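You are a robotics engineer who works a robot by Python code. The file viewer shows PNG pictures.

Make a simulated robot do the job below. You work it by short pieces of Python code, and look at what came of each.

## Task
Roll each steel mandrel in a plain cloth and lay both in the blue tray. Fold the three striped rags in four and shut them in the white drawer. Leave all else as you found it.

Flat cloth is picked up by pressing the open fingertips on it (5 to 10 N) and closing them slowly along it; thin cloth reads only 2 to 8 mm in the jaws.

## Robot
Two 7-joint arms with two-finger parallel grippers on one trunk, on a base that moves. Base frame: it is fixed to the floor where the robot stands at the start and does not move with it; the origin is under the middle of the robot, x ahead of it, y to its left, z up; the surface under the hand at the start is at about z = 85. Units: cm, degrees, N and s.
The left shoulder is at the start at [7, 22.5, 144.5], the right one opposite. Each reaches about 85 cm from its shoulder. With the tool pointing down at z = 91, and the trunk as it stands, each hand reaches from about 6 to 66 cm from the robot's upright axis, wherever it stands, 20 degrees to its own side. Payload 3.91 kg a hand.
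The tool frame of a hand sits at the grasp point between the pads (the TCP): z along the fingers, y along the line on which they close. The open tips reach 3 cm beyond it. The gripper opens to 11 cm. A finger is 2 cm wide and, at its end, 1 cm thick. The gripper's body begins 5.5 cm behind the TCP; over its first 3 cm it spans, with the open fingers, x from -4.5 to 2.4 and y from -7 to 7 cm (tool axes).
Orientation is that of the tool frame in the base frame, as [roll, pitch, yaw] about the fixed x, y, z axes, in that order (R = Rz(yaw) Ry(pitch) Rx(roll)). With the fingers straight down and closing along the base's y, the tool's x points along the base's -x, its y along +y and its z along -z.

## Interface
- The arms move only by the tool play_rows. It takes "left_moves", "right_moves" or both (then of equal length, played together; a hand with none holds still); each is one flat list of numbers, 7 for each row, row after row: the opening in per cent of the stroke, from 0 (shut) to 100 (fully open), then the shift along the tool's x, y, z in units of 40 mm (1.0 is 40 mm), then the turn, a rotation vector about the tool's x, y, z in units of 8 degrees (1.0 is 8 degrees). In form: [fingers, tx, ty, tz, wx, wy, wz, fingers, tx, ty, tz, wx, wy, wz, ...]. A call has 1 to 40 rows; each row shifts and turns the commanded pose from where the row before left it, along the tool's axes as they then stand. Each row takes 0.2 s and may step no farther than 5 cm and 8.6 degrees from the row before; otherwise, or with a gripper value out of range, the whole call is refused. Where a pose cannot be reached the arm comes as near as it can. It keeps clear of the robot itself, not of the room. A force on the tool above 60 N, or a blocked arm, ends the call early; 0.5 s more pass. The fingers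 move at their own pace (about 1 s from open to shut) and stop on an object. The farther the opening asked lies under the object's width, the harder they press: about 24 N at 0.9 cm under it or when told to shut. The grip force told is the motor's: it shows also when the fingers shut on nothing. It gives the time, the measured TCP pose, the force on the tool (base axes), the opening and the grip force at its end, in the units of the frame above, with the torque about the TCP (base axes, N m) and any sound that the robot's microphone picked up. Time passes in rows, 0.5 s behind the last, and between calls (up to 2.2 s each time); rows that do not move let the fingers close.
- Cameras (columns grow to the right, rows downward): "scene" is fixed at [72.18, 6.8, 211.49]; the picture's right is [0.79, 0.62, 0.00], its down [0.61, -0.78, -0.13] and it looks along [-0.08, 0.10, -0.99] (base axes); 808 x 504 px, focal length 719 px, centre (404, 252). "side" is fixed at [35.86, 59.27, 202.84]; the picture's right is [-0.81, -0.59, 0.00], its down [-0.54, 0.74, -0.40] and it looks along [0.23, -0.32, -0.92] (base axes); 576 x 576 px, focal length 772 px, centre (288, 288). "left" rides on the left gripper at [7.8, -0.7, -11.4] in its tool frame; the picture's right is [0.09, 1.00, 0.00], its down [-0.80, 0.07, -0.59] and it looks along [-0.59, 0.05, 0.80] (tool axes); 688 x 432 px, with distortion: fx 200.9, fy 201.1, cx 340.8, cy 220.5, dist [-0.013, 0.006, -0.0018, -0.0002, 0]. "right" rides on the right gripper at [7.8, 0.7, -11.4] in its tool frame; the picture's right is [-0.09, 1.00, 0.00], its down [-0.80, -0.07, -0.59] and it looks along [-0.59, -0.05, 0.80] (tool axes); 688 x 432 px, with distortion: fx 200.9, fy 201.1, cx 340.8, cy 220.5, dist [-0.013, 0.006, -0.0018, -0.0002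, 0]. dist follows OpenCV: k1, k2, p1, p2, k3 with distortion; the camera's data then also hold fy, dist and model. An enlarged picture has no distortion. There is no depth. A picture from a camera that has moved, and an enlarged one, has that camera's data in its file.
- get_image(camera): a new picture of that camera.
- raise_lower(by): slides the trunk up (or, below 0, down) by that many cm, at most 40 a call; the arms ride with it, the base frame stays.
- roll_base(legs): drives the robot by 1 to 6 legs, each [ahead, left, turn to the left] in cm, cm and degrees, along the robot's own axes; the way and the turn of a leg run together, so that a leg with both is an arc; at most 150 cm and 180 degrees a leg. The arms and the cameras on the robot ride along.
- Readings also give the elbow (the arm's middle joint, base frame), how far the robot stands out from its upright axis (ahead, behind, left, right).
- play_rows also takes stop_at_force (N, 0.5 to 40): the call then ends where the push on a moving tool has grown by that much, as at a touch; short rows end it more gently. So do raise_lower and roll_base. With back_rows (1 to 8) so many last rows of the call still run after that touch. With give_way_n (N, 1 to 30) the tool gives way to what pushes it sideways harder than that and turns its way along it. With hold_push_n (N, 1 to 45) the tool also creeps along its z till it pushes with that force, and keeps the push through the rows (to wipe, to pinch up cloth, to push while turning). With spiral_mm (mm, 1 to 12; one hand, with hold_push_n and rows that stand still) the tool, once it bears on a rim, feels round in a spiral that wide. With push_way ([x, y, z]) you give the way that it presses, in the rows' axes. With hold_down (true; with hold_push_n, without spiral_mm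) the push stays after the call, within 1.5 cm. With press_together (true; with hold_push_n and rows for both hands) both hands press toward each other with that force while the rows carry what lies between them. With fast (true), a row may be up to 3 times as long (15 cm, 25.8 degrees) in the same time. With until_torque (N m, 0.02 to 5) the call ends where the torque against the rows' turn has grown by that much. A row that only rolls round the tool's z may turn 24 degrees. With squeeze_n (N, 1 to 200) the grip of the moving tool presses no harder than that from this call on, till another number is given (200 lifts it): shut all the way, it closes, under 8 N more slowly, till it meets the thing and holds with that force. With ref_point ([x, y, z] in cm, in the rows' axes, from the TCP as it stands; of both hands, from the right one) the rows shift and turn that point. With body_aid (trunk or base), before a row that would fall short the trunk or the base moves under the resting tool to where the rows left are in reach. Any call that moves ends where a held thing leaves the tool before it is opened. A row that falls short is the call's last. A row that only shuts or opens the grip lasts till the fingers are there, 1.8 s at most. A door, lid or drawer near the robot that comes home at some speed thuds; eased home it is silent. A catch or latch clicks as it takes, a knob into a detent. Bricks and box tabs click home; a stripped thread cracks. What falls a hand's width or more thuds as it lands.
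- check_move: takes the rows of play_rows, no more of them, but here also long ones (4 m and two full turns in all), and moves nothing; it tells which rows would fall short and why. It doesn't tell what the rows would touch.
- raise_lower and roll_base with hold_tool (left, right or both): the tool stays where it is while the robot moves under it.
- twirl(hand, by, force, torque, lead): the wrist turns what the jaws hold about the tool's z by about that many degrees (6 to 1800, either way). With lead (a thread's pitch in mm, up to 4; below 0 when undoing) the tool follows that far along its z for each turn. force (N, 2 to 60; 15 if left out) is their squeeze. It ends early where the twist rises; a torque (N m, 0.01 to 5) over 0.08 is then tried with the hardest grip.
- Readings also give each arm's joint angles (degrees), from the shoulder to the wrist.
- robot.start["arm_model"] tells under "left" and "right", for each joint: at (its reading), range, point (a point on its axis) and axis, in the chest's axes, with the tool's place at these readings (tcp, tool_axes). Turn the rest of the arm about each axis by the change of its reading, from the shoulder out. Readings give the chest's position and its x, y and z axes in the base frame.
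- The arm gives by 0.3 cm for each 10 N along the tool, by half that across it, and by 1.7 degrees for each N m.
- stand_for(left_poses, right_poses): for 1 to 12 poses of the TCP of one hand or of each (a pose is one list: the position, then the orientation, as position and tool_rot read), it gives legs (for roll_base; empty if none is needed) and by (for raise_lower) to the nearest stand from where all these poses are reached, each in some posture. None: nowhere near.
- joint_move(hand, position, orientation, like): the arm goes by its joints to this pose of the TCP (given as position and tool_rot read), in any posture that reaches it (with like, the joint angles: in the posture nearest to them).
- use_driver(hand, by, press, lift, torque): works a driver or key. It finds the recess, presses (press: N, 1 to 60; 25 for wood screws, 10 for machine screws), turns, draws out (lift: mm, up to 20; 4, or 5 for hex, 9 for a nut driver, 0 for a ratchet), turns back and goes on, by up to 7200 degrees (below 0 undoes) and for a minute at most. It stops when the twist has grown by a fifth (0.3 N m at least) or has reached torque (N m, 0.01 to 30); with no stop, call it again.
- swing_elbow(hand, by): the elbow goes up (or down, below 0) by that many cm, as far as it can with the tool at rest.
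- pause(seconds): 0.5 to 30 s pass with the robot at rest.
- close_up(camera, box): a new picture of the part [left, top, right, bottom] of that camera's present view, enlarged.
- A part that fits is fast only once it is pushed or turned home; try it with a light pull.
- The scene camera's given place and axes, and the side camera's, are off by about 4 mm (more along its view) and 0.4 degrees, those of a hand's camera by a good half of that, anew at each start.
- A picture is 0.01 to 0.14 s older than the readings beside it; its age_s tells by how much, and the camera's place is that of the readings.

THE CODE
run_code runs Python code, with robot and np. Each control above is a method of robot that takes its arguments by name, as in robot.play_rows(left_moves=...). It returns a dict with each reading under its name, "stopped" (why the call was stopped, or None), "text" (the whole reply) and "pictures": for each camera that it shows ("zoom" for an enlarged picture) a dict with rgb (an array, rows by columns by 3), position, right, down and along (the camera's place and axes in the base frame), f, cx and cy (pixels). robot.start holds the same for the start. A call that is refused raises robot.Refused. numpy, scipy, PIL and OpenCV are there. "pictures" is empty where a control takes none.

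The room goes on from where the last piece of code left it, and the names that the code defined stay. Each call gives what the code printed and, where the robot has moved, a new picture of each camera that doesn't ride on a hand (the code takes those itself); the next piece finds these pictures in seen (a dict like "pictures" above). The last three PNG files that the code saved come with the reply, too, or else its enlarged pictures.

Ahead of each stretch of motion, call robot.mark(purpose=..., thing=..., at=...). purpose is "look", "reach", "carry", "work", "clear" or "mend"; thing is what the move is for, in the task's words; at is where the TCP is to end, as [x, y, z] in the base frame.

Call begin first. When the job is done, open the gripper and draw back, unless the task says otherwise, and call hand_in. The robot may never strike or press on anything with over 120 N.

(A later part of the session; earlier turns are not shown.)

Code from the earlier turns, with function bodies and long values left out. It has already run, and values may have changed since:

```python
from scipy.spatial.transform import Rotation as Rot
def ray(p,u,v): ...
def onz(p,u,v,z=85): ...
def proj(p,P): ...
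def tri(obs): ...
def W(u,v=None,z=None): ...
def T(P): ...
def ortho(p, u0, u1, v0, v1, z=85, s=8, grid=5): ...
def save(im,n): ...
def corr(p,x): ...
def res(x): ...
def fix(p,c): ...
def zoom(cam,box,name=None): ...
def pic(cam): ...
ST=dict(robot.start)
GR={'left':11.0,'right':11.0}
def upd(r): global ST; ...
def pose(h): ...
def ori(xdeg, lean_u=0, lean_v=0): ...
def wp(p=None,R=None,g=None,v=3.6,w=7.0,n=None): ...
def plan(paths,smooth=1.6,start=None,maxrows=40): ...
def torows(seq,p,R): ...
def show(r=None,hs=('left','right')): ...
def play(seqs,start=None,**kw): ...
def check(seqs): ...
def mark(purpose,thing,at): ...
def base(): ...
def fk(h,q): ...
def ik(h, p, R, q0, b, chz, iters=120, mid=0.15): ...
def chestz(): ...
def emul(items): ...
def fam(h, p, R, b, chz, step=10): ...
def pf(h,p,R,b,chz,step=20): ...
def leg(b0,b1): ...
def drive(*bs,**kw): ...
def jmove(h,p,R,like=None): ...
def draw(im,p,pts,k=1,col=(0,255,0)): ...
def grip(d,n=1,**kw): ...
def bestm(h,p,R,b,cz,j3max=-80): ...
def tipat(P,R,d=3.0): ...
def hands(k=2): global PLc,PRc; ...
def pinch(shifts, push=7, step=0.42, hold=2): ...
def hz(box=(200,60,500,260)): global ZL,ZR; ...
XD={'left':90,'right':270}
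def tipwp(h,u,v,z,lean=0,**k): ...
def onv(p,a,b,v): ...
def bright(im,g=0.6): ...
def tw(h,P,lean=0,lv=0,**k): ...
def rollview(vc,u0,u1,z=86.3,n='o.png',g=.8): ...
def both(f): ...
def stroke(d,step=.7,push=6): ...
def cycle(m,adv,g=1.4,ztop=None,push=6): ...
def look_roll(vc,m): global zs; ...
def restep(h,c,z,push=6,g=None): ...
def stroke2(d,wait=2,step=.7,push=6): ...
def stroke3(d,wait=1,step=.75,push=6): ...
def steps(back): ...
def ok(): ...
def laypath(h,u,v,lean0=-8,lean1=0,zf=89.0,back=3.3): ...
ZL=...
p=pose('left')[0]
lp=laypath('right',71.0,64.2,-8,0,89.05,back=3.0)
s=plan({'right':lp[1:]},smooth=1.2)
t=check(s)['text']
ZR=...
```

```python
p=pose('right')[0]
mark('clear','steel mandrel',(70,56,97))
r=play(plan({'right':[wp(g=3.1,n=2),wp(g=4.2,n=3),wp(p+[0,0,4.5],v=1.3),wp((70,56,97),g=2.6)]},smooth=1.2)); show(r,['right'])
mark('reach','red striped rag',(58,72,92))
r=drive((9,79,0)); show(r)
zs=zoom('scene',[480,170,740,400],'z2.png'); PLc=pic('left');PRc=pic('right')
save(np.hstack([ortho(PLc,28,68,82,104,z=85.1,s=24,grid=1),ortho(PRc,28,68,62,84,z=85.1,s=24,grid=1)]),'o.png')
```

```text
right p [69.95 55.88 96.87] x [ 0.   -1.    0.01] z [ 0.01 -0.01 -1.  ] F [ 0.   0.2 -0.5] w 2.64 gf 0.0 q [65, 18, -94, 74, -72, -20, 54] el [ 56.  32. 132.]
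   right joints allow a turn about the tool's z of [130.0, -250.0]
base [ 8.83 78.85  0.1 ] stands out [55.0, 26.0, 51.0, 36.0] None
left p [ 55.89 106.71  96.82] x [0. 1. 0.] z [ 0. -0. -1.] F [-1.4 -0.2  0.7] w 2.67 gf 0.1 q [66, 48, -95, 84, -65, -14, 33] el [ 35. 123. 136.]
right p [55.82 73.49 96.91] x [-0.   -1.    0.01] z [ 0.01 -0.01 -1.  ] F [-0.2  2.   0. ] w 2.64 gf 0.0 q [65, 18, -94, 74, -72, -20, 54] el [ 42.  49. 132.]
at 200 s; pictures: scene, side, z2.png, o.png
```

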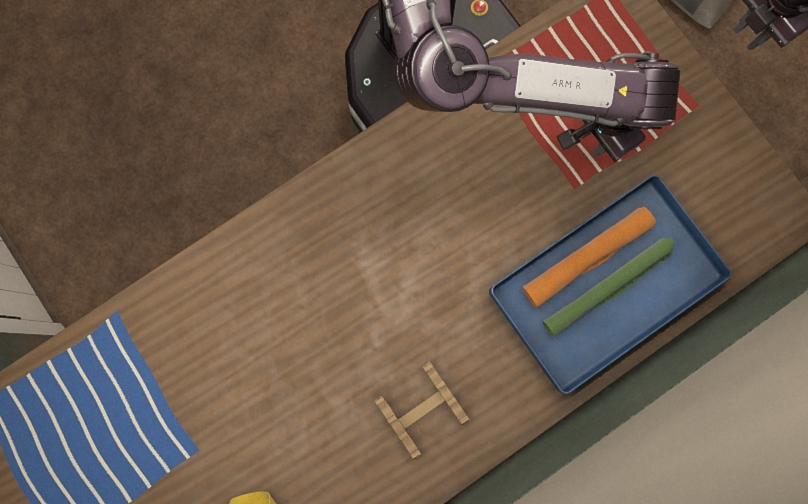

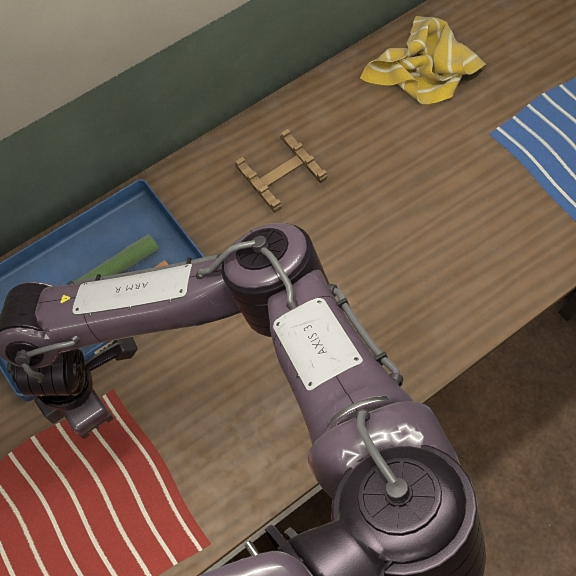

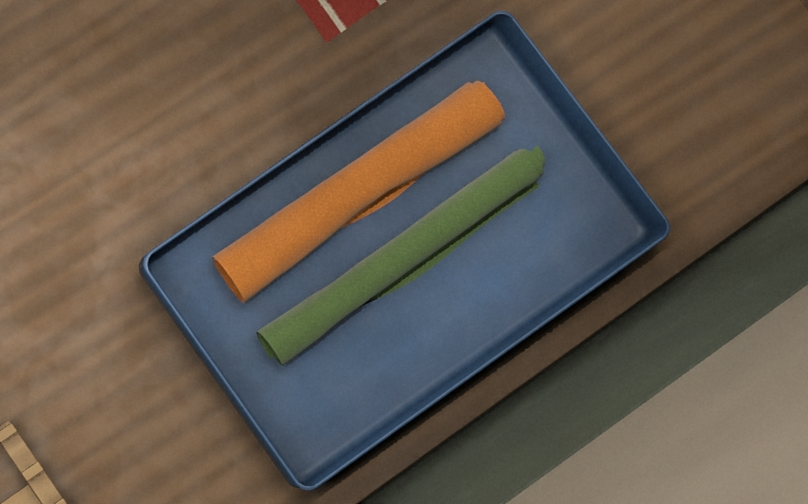

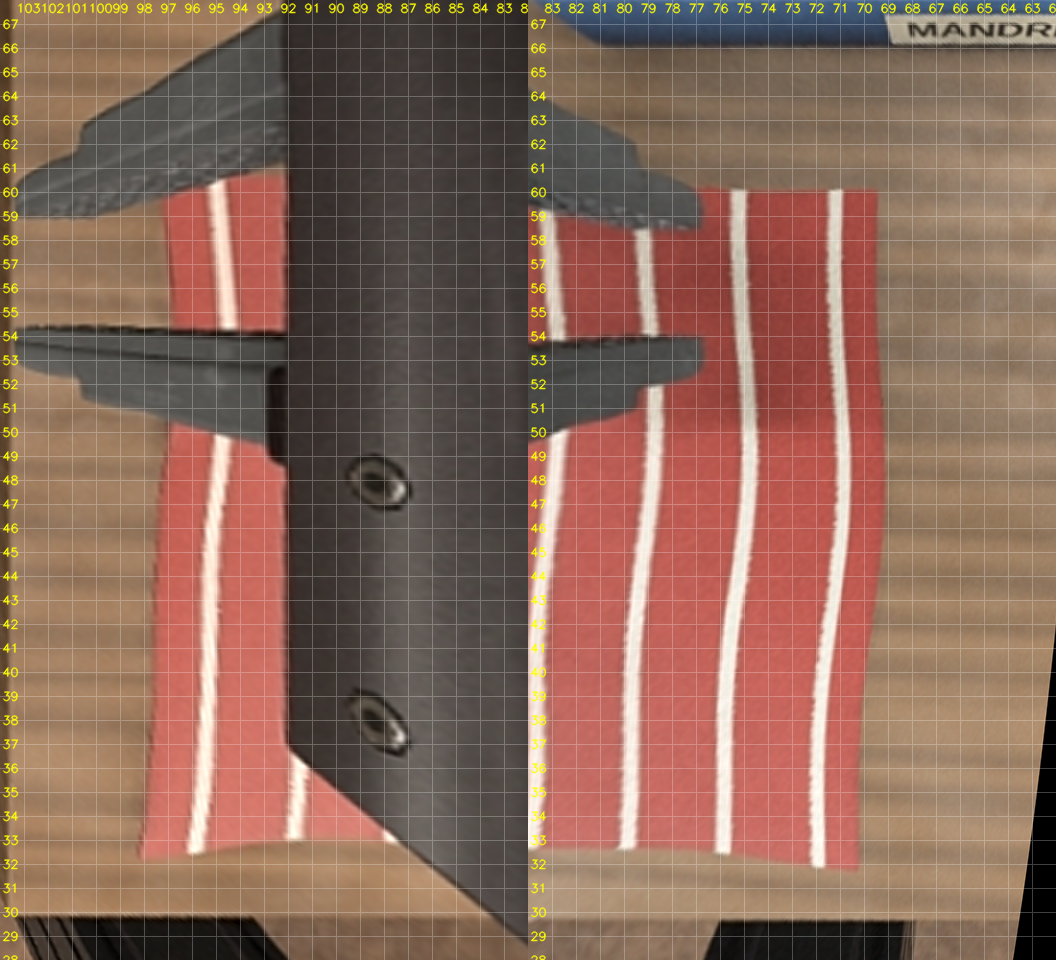

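```python
def approach_pinch(tg,d,g=2.6,inset=.55,zc=88.15,hover=3.5,push=7,via=None,thing='',pre=False):
    # tg: {hand:(edge point u,v, R)}; d: unit direction (table axes) from the edge into the cloth
    d=np.array([d[0],d[1],0.]); P={h:np.array([t[0],t[1],0.])+d*(inset+g/2) for h,t in tg.items()}
    s=plan({h:(via[h] if via else [])+[wp(P[h]+[0,0,zc+hover],tg[h][2],g=g),wp(P[h]+[0,0,zc+(1.0 if pre else .25)],v=1.3)] for h in tg})
    t=check(s)['text']; print(t)
    if not t.startswith('every'): return None
    h0=list(tg)[-1]; mark('reach',thing,P[h0]+[0,0,zc]); r=play(s); return P
def press_pinch(P,d,zc=88.15,push=7,thing=''):
    d=np.array([d[0],d[1],0.]); g=max(GR[h] for h in P); h0=list(P)[-1]; mark('work',thing,P[h0]+d*g/2+[0,0,zc])
    n=2 if pose(h0)[0][2]>zc+.6 else 1
    r=play(plan({h:[wp(P[h]+[0,0,zc],n=n),wp(n=3)] for h in P},smooth=.01),hold_push_n=push); show(r,list(P))
    r=pinch({h:d*g/2 for h in P},push=push); show(r,list(P)); return r
TG={'left':(60.35,94.6,ori(90)),'right':(60.1,72.3,ori(270))}
P=approach_pinch(TG,(-1,0),thing='red striped rag')
if P: press_pinch(P,(-1,0),thing='red striped rag'); hz((260,80,440,230))
```

```text
every row is in reach
left p [58.51 94.54 88.18] x [0. 1. 0.] z [ 0. -0. -1.] F [ 0.2 -1.2  9.1] w 2.55 gf 0.0 q [58, 22, -96, 58, -58, -15, 33] el [ 40. 111. 129.]
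right p [58.24 72.36 88.15] x [ 0. -1. -0.] z [ 0.01  0.   -1.  ] F [1.6 0.8 6.9] w 2.58 gf 0.0 q [58, 10, -98, 51, -60, -16, 39] el [ 41.  53. 129.]
   left_mean force [0.0, -1.31, 6.29]
   right_mean force [1.46, 0.3, 6.35]
   left joints allow a turn about the tool's z of [240.0, -280.0]
   right joints allow a turn about the tool's z of [250.0, -240.0]
left p [57.31 94.52 88.2 ] x [-0.  1.  0.] z [ 0.  0. -1.] F [ 2.3 -1.1  7. ] w 0.0 gf 1.7 q [58, 24, -96, 62, -58, -17, 35] el [ 39. 112. 129.]
right p [57.07 72.43 88.16] x [ 0. -1. -0.] z [ 0.01  0.   -1.  ] F [4.  2.1 7. ] w 0.9 gf 11.0 q [58, 12, -97, 56, -60, -18, 41] el [ 41.  52. 129.]
   left joints allow a turn about the tool's z of [240.0, -280.0]
   right joints allow a turn about the tool's z of [250.0, -240.0]
at 207 s; pictures: scene, side, h.png
```

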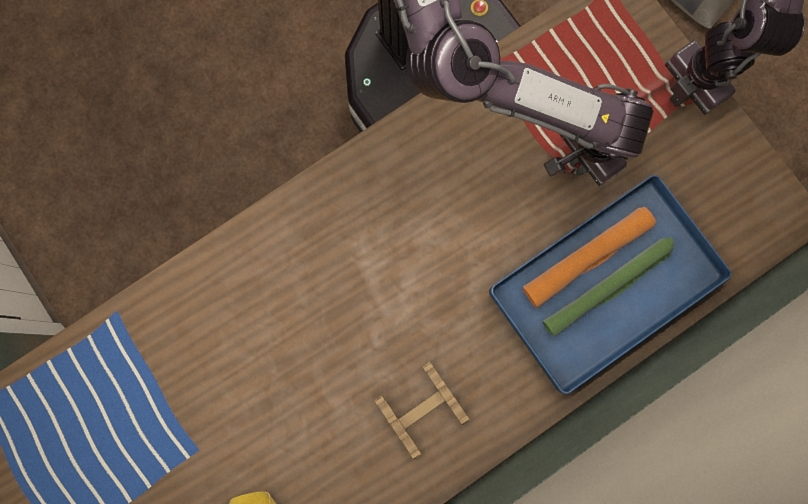

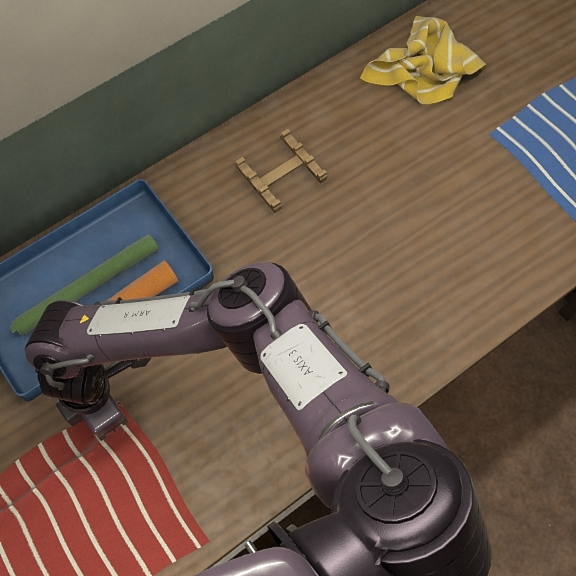

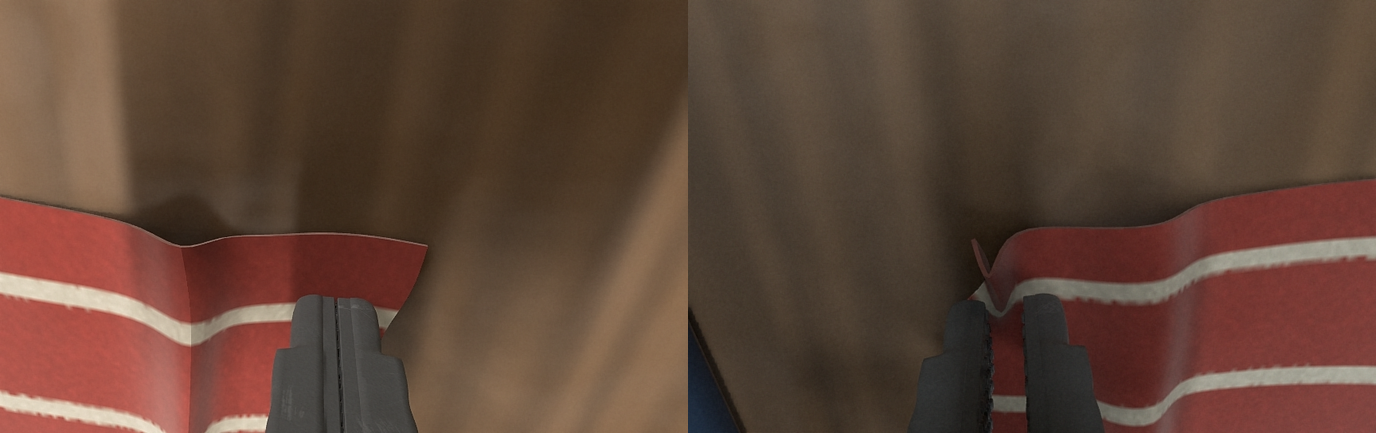

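```python
save(bright(np.hstack([ortho(ZL,48,64,86,102,z=85.2,s=40,grid=1),ortho(ZR,48,64,64,80,z=85.2,s=40,grid=1)]),.8),'o.png')
zs=zoom('scene',[560,0,720,140],'z1.png'); zd=zoom('side',[0,380,200,576],'z2.png')
```

```text
at 207 s; pictures: o.png, z1.png, z2.png
```

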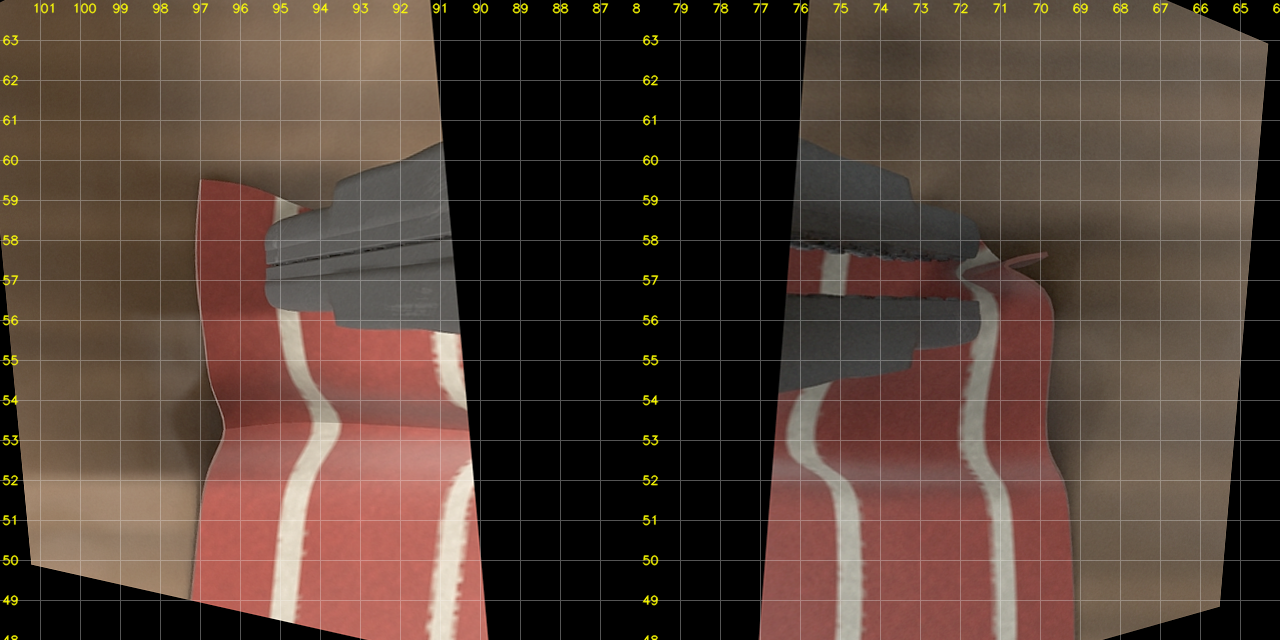

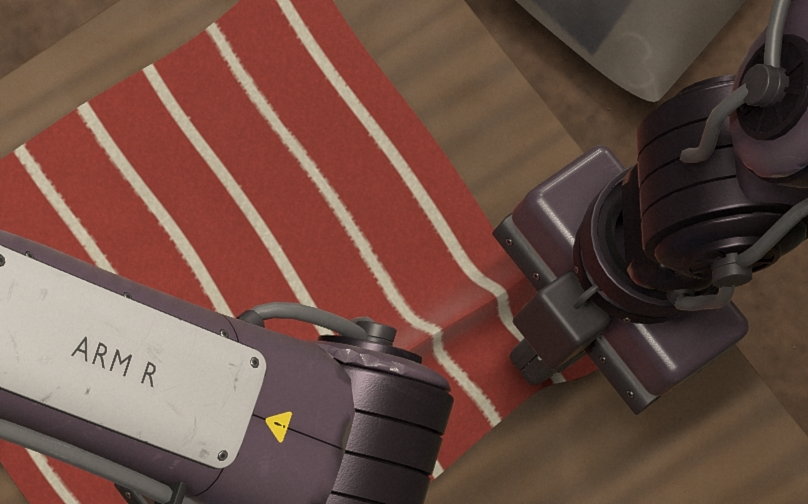

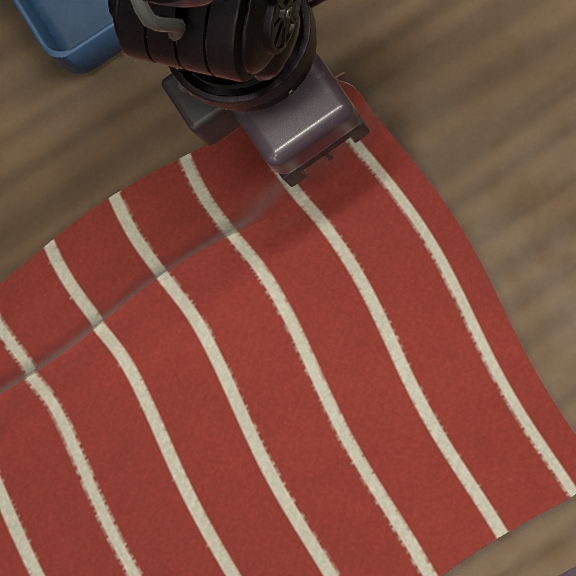

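```python
mark('mend','red striped rag',(56.4,94.5,88.15))
p=pose('left')[0]; pr,Rr=pose('right')
s=plan({'left':[wp(p+[0,0,1.2],v=1.0),wp((56.4,94.5,89.4),g=3.8,n=3),wp(n=1),wp((56.4,94.5,88.4),v=.8)]},smooth=1.0)
s['right']=[(pr,Rr,0.0)]*len(s['left'])
r=play(s); show(r)
r=play(plan({'left':[wp((56.4,94.5,88.15),n=1),wp(n=3)]},smooth=.01),hold_push_n=8); show(r,['left'])
r=pinch({'left':(-.8,0,0)},push=8); show(r); hz((260,80,440,230))
```

```text
left p [56.2  94.63 88.21] x [-0.  1. -0.] z [-0. -0. -1.] F [-0.9  0.9  6.7] w 3.8 gf 0.0 q [57, 26, -96, 66, -58, -18, 36] el [ 39. 113. 129.]
right p [57.06 72.43 88.16] x [ 0. -1. -0.] z [ 0.01  0.   -1.  ] F [3.5 1.9 6.5] w 0.9 gf 11.0 q [58, 12, -97, 56, -60, -18, 41] el [ 41.  52. 129.]
   left joints allow a turn about the tool's z of [240.0, -280.0]
   right joints allow a turn about the tool's z of [250.0, -240.0]
left p [56.39 94.52 88.21] x [-0.  1. -0.] z [-0. -0. -1.] F [-1.3  1.1  7.6] w 3.8 gf 0.1 q [57, 25, -96, 65, -58, -18, 36] el [ 39. 113. 129.]
   left_mean force [-0.87, 1.39, 7.66]
   right_mean force [3.95, 0.5, 7.48]
   left joints allow a turn about the tool's z of [240.0, -280.0]
left p [55.83 94.39 88.21] x [ 0.  1. -0.] z [ 0. -0. -1.] F [2.4 0.8 7.4] w 0.23 gf 23.8 q [57, 26, -96, 67, -58, -19, 36] el [ 39. 113. 129.]
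right p [57.05 72.42 88.16] x [ 0. -1. -0.] z [ 0.01  0.   -1.  ] F [3.1 1.7 7.7] w 0.9 gf 11.1 q [58, 12, -97, 56, -60, -18, 41] el [ 41.  52. 129.]
   left joints allow a turn about the tool's z of [240.0, -280.0]
at 215 s; pictures: scene, side, h.png
```

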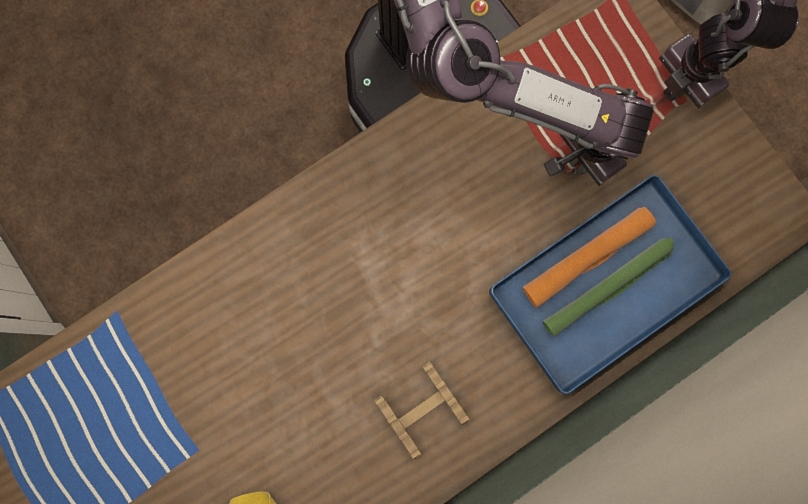

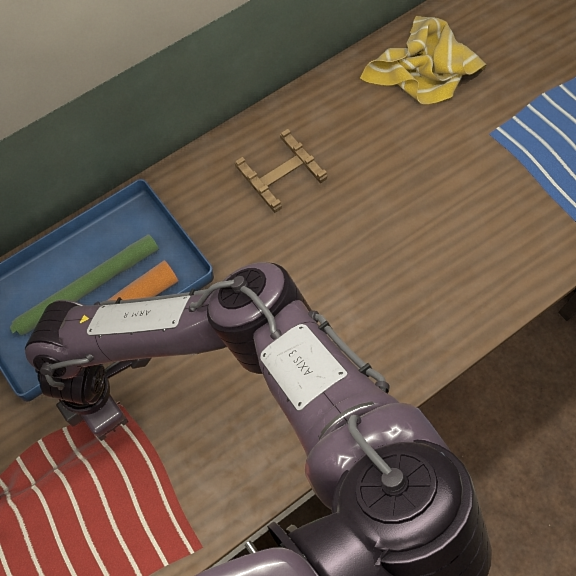

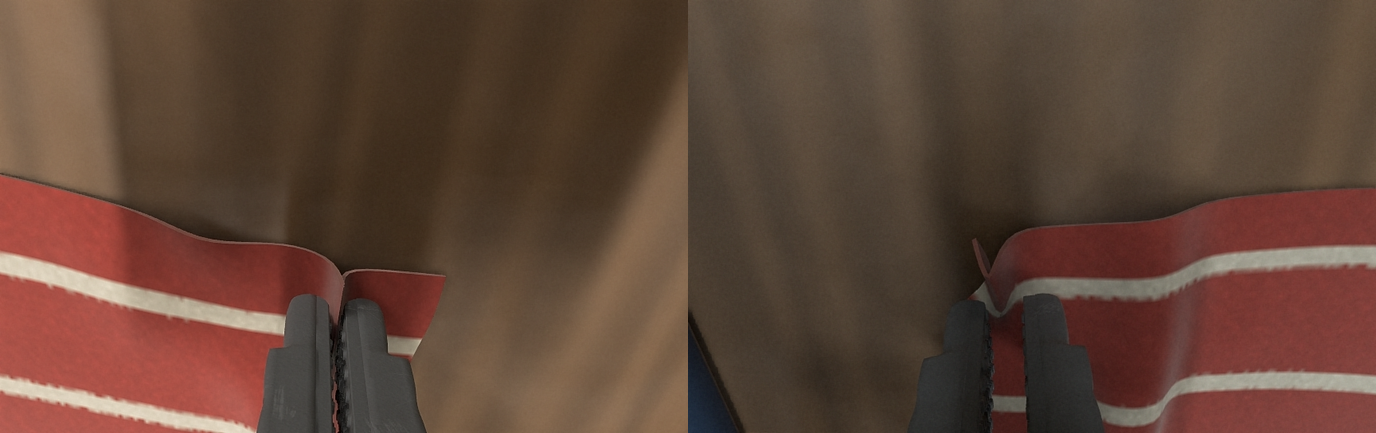

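```python
PLc=pic('left');PRc=pic('right'); A=zoom('left',(0,0,420,260)); B=zoom('right',(268,0,688,260))
save(bright(np.hstack([ortho(A,28,62,86,104,z=85.15,s=28,grid=1),ortho(B,28,62,64,82,z=85.15,s=28,grid=1)]),.8),'o.png')
```

```text
at 215 s; pictures: o.png
```

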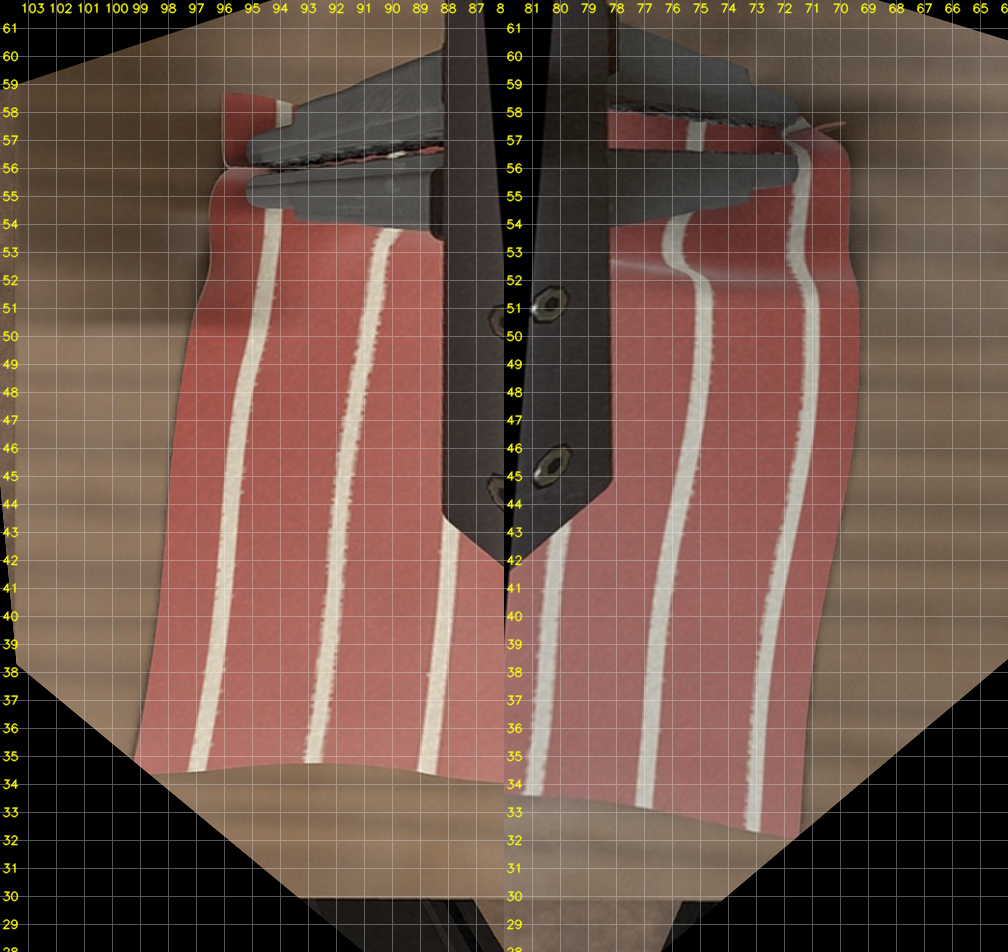

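```python
PROF=[(.04,.17),(.18,.49),(.37,.77),(.505,.90),(.62,.785),(.78,.48),(.915,.205)]
def foldpath(p0,p1,L,R0_,axis,lean=12,zend=85.8,z0=85.2,upto=None,frm=0,v=2.2):
    # p0,p1: start and end of the fingertips (u,v); axis: horizontal unit direction of travel
    p0=np.array(p0,float);p1=np.array(p1,float); d=np.array([axis[0],axis[1],0.]); k=np.cross([0,0,1],d); out=[]
    for f,hh in PROF+[(1,None)]:
        R=Rot.from_rotvec(k*np.radians(lean*min(1,f/.7)))*R0_; q=p0+(p1-p0)*f
        out.append(wp(tipat((q[0],q[1],zend if hh is None else max(zend,z0+hh*L)),R),R,v=(1.2 if f<.05 or f>.9 else v)))
    return out[frm:upto]
FP={'left':((55.8,94.4),(40.95,95.9),7.5,ori(90),(-1,0)),'right':((57.05,72.4),(35.6,74.0),10.95,ori(270),(-1,0))}
s=plan({h:foldpath(*a,upto=6) for h,a in FP.items()},smooth=1.3); t=check(s)['text']; print(t,len(s['left']))
def sides(uc0,uc1,vl,vr,z=85.3,s=26,n='o.png'):
    global A,B
    A=zoom('left',(130,0,560,270)); B=zoom('right',(128,0,558,270))
    save(bright(np.hstack([ortho(A,uc0,uc1,vl-10,vl+8,z=z,s=s,grid=1),ortho(B,uc0,uc1,vr-8,vr+10,z=z,s=s,grid=1)]),.8),n); save(bright(np.hstack([A['rgb'],B['rgb']]),.8),'h.png')
if t.startswith('every'):
    mark('work','red striped rag',s['right'][-1][0]); r=play(s); show(r); sides(28,54,96,73)
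```

```text
every row is in reach 13
left p [43.43 95.63 91.53] x [-0.  1.  0.] z [ 0.2   0.   -0.98] F [1.  0.3 2.1] w 0.23 gf 24.0 q [51, 47, -101, 106, -45, -44, 44] el [ 33. 122. 131.]
right p [39.53 73.57 93.24] x [-0.01 -1.    0.  ] z [ 0.2  -0.   -0.98] F [2.7 0.5 0.5] w 0.2 gf 23.9 q [53, 27, -103, 105, -63, -51, 71] el [ 37.  45. 127.]
   left joints allow a turn about the tool's z of [240.0, -290.0]
   right joints allow a turn about the tool's z of [290.0, -270.0]
at 218 s; pictures: scene, side, o.png, h.png
```

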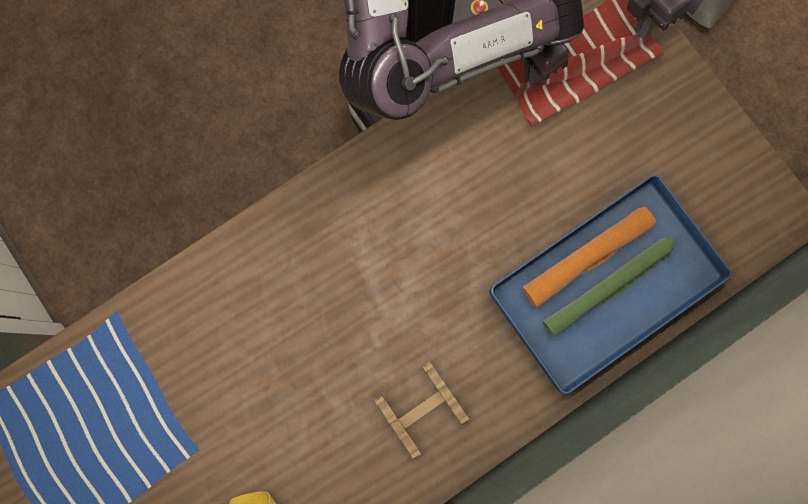

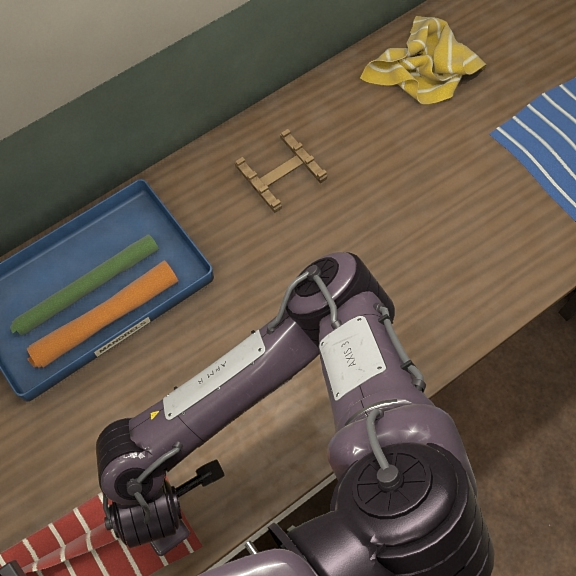

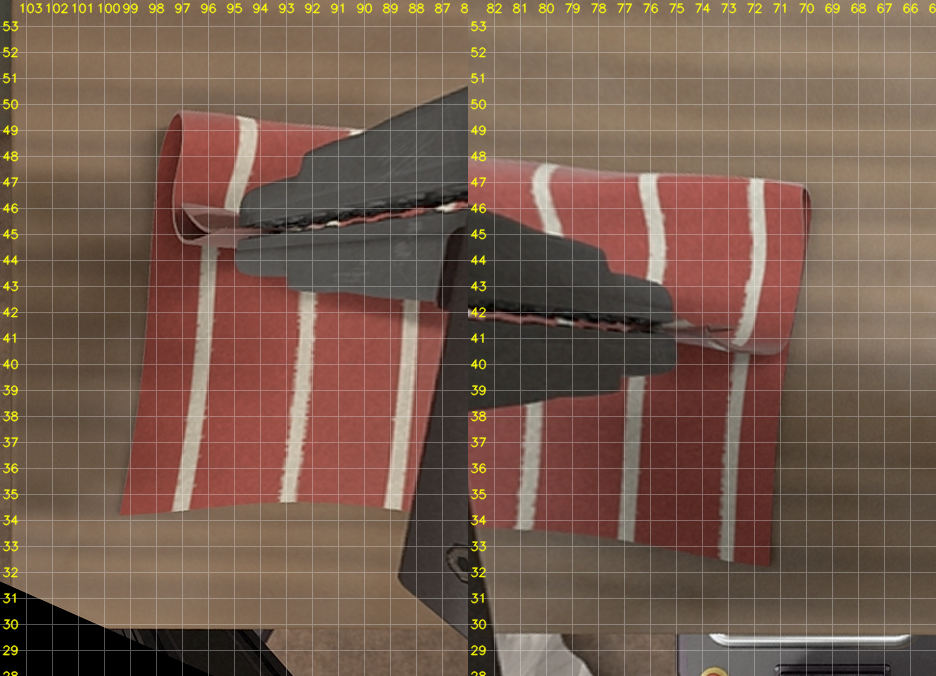

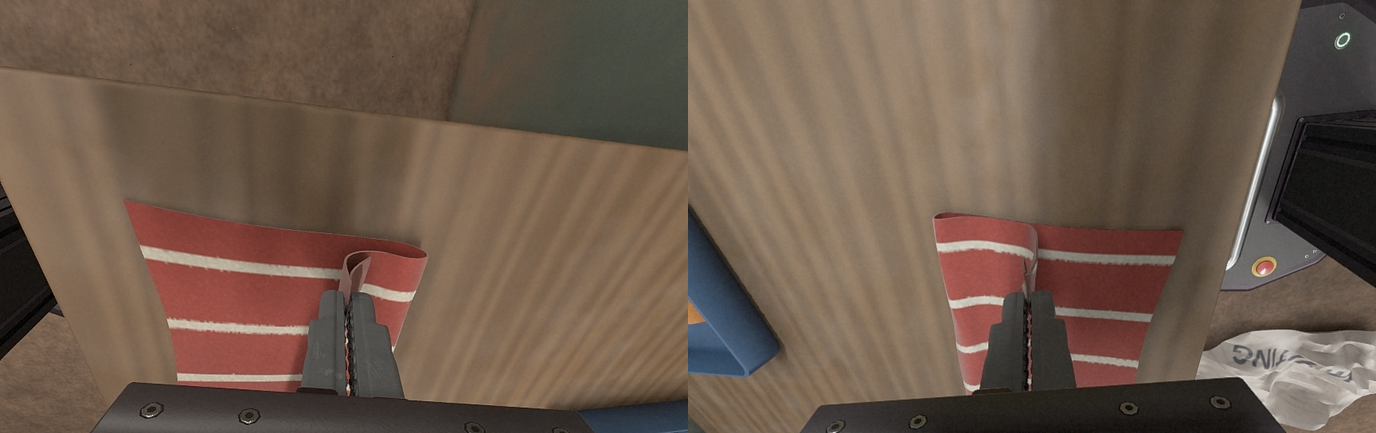

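```python
s=plan({h:foldpath(*a,frm=6) for h,a in FP.items()},smooth=1.2)
r=play(s); show(r); sides(28,54,96,73); zs=zoom('scene',[490,0,690,140],'z1.png')
```

```text
left p [40.33 95.86 88.7 ] x [-0.  1.  0.] z [ 0.21  0.   -0.98] F [-0.6 -2.1  2.7] w 0.23 gf 24.3 q [48, 48, -106, 106, -35, -47, 39] el [ 32. 122. 130.]
right p [35.12 74.11 89.  ] x [ 0. -1. -0.] z [ 0.21  0.   -0.98] F [ 3.  -0.8  7. ] w 0.2 gf 24.3 q [48, 25, -110, 102, -49, -56, 64] el [ 36.  45. 125.]
   left joints allow a turn about the tool's z of [240.0, -280.0]
   right joints allow a turn about the tool's z of [280.0, -270.0]
at 220 s; pictures: scene, side, o.png, h.png, z1.png
```

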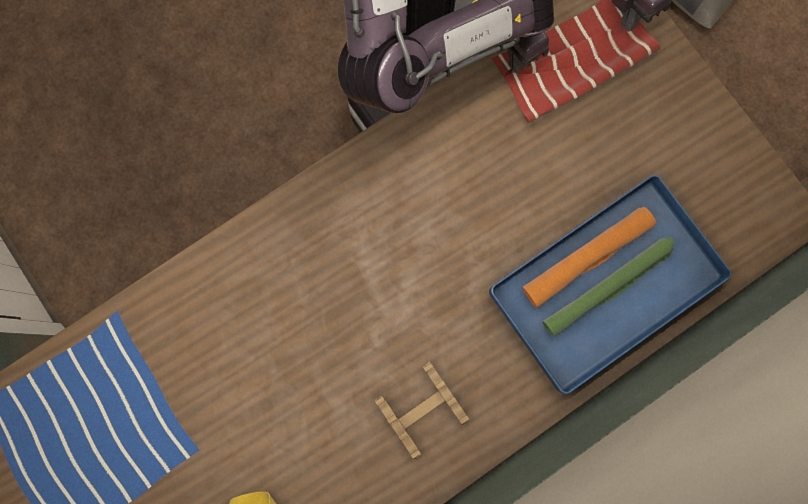

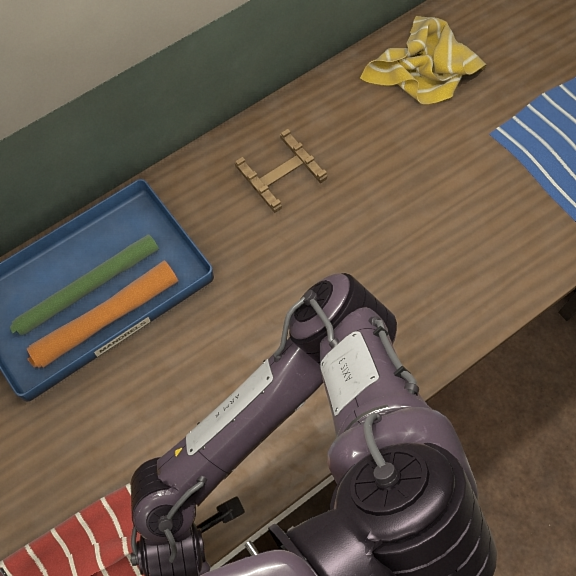

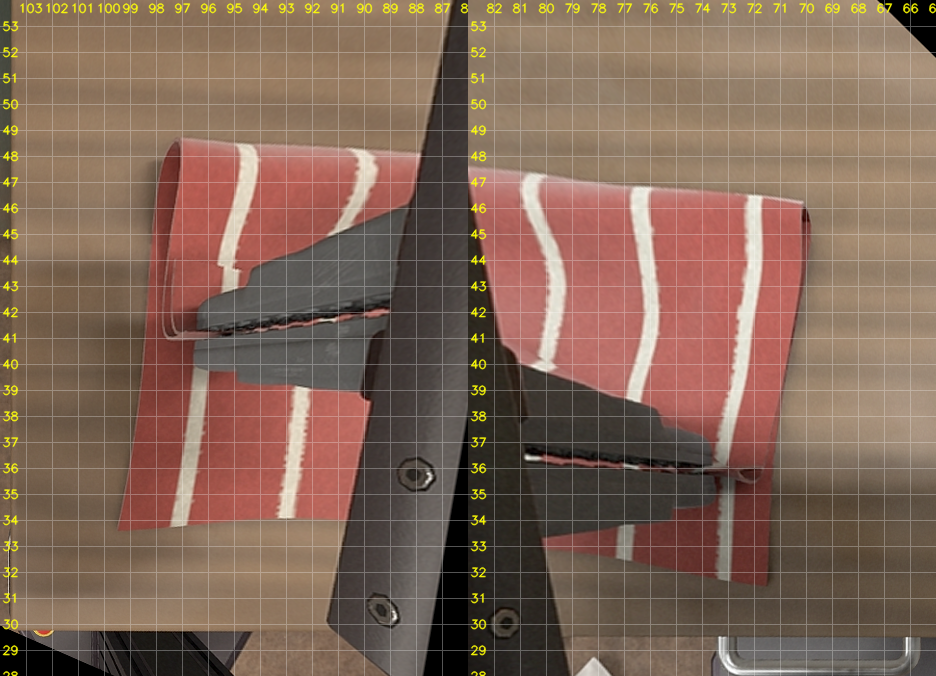

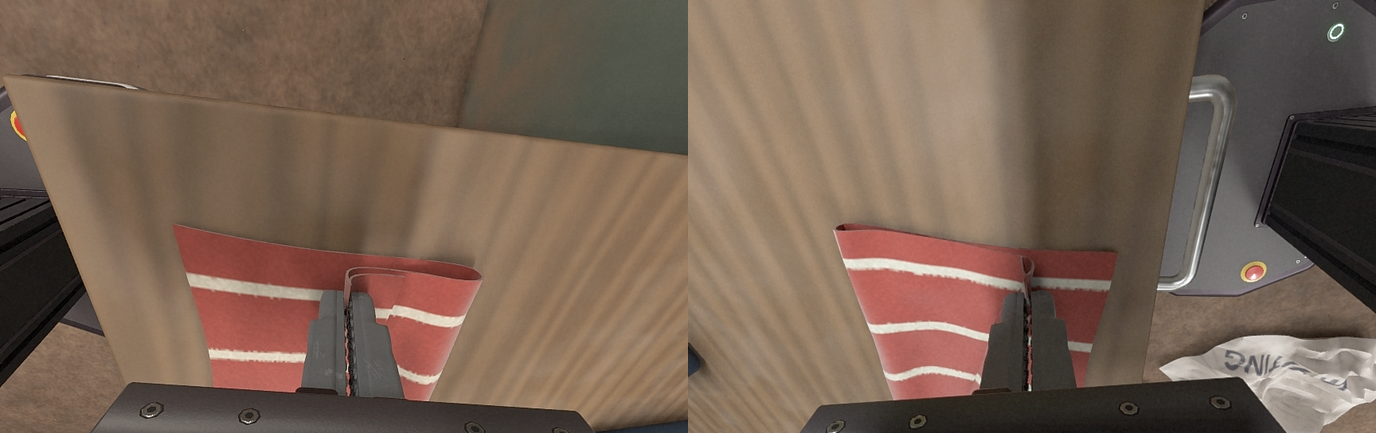

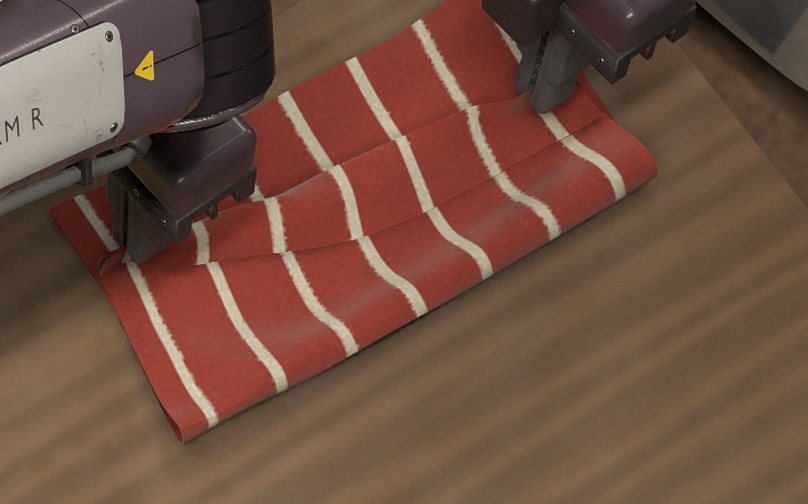

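```python
def release(d,drag,zc=85.72,g=1.9,lean=5,up=5,R0s=None):
    d=np.array([d[0],d[1],0.]); k=np.cross([0,0,1],d); pth={}
    for h,x in drag.items():
        p,R=pose(h); tip=p+3*R.as_matrix()[:,2]; R1=Rot.from_rotvec(k*np.radians(lean))*R0s[h]; tip0=np.array([tip[0],tip[1],zc])
        pth[h]=[wp(tipat(tip0+d*.35,R),R,g=1.0,n=2),wp(tipat(tip0+d*(g/2+.5),R1),R1,g=g,n=2),wp(tipat(tip0+d*(g/2+x),R1),R1,v=.9),wp(tipat(tip0+d*(g/2+x+.8)+[0,0,up],R0s[h]),R0s[h],v=2)]
    return plan(pth,smooth=1.0)
s=release((-1,0),{'left':6.0,'right':3.6},R0s={'left':ori(90),'right':ori(270)}); t=check(s)['text']; print(t,len(s['left']))
if t.startswith('every'):
    mark('work','red striped rag',s['right'][-1][0]); r=play(s); show(r); sides(28,54,96,73); zs=zoom('scene',[490,0,690,140],'z1.png')
```

```text
every row is in reach 14
left p [33.22 95.92 93.73] x [0.   1.   0.01] z [ 0.    0.01 -1.  ] F [-0.  -0.3  0. ] w 1.88 gf 0.1 q [48, 51, -100, 117, -59, -43, 57] el [ 31. 124. 130.]
right p [30.4  74.13 93.33] x [ 0. -1.  0.] z [-0. -0. -1.] F [ 0.9 -0.9  0.2] w 1.8 gf 0.0 q [46, 25, -101, 109, -72, -47, 80] el [ 36.  46. 125.]
   left joints allow a turn about the tool's z of [250.0, -120.0]
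   right joints allow a turn about the tool's z of [100.0, -280.0]
at 224 s; pictures: scene, side, o.png, h.png, z1.png
```

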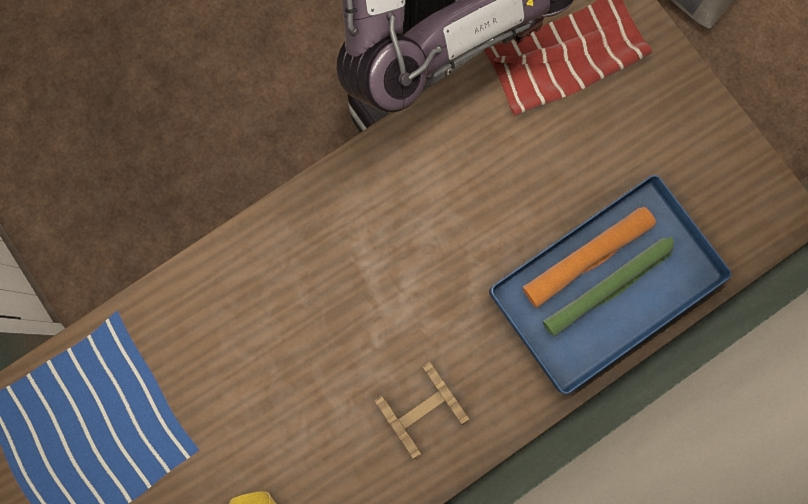

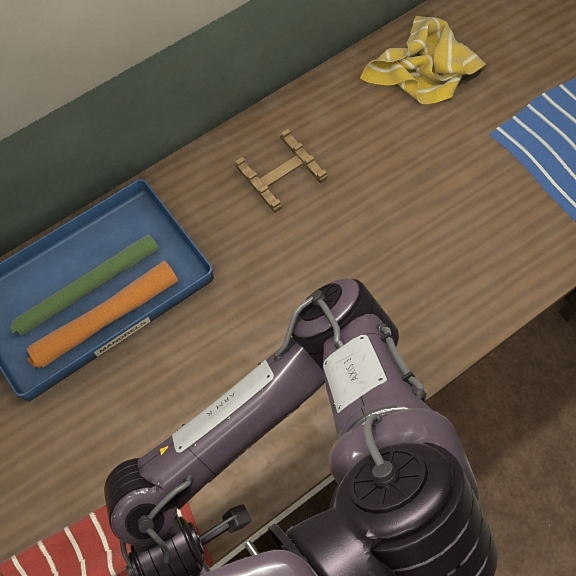

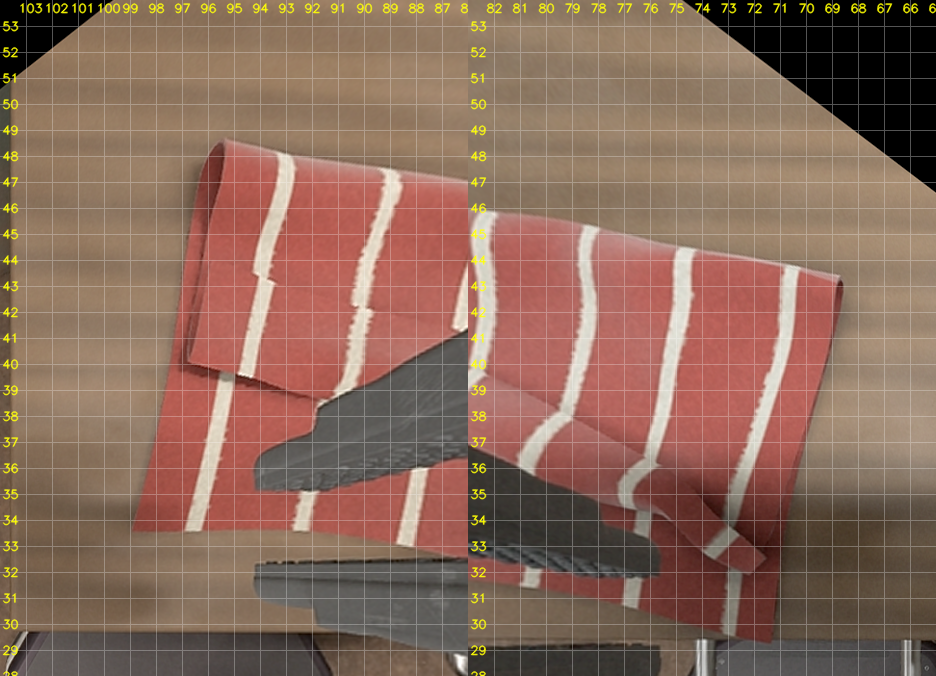

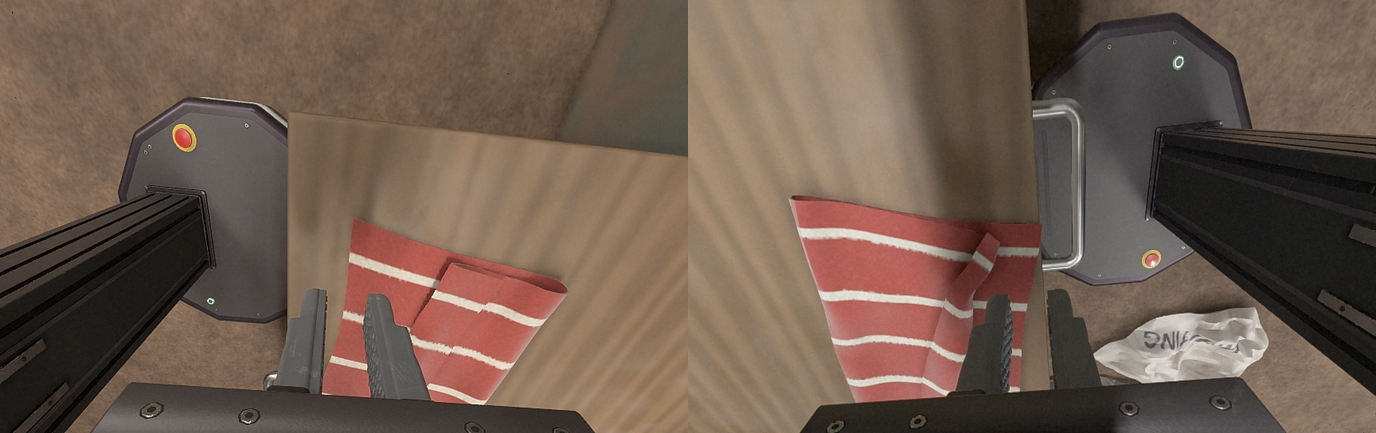

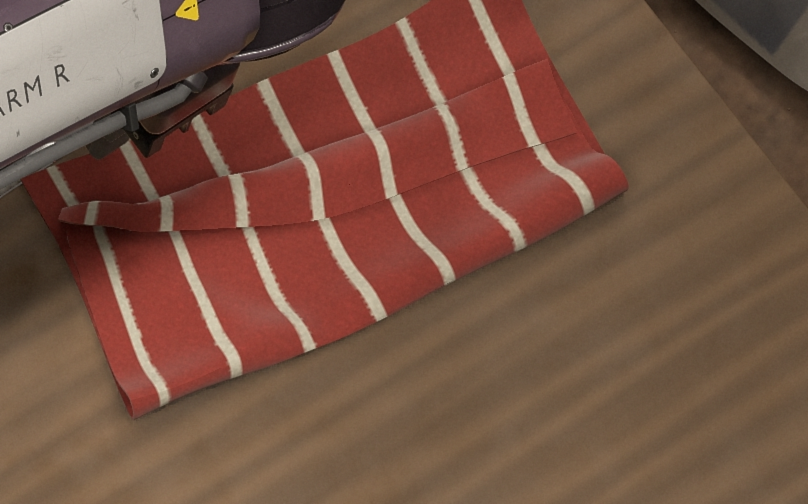

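```python
save(bright(ortho(zs,28,54,64,102,z=85.6,s=30,grid=1),.85),'o.png')
dd=np.array([-np.cos(np.radians(11)),np.sin(np.radians(11))])
TG={'left':(47.75,92.4,ori(79)),'right':(43.8,71.7,ori(259))}
P=approach_pinch(TG,dd,g=3.4,inset=-.8,zc=88.25,thing='red striped rag',pre=True)
if P: show(); sides(36,56,93,72,z=85.6,n='o2.png')
```

```text
every row is in reach
left p [46.91 92.47 89.2 ] x [ 0.19  0.98 -0.  ] z [-0. -0. -1.] F [-1.7 -0.6  2.8] w 3.28 gf 0.0 q [54, 34, -98, 87, -59, -28, 37] el [ 37. 116. 129.]
right p [42.84 71.86 89.21] x [-0.19 -0.98  0.01] z [-0. -0. -1.] F [ 1.2 -0.4  0.3] w 3.31 gf 0.0 q [50, 26, -96, 89, -63, -35, 67] el [ 37.  45. 126.]
at 226 s; pictures: scene, side, o.png, o2.png, h.png
```

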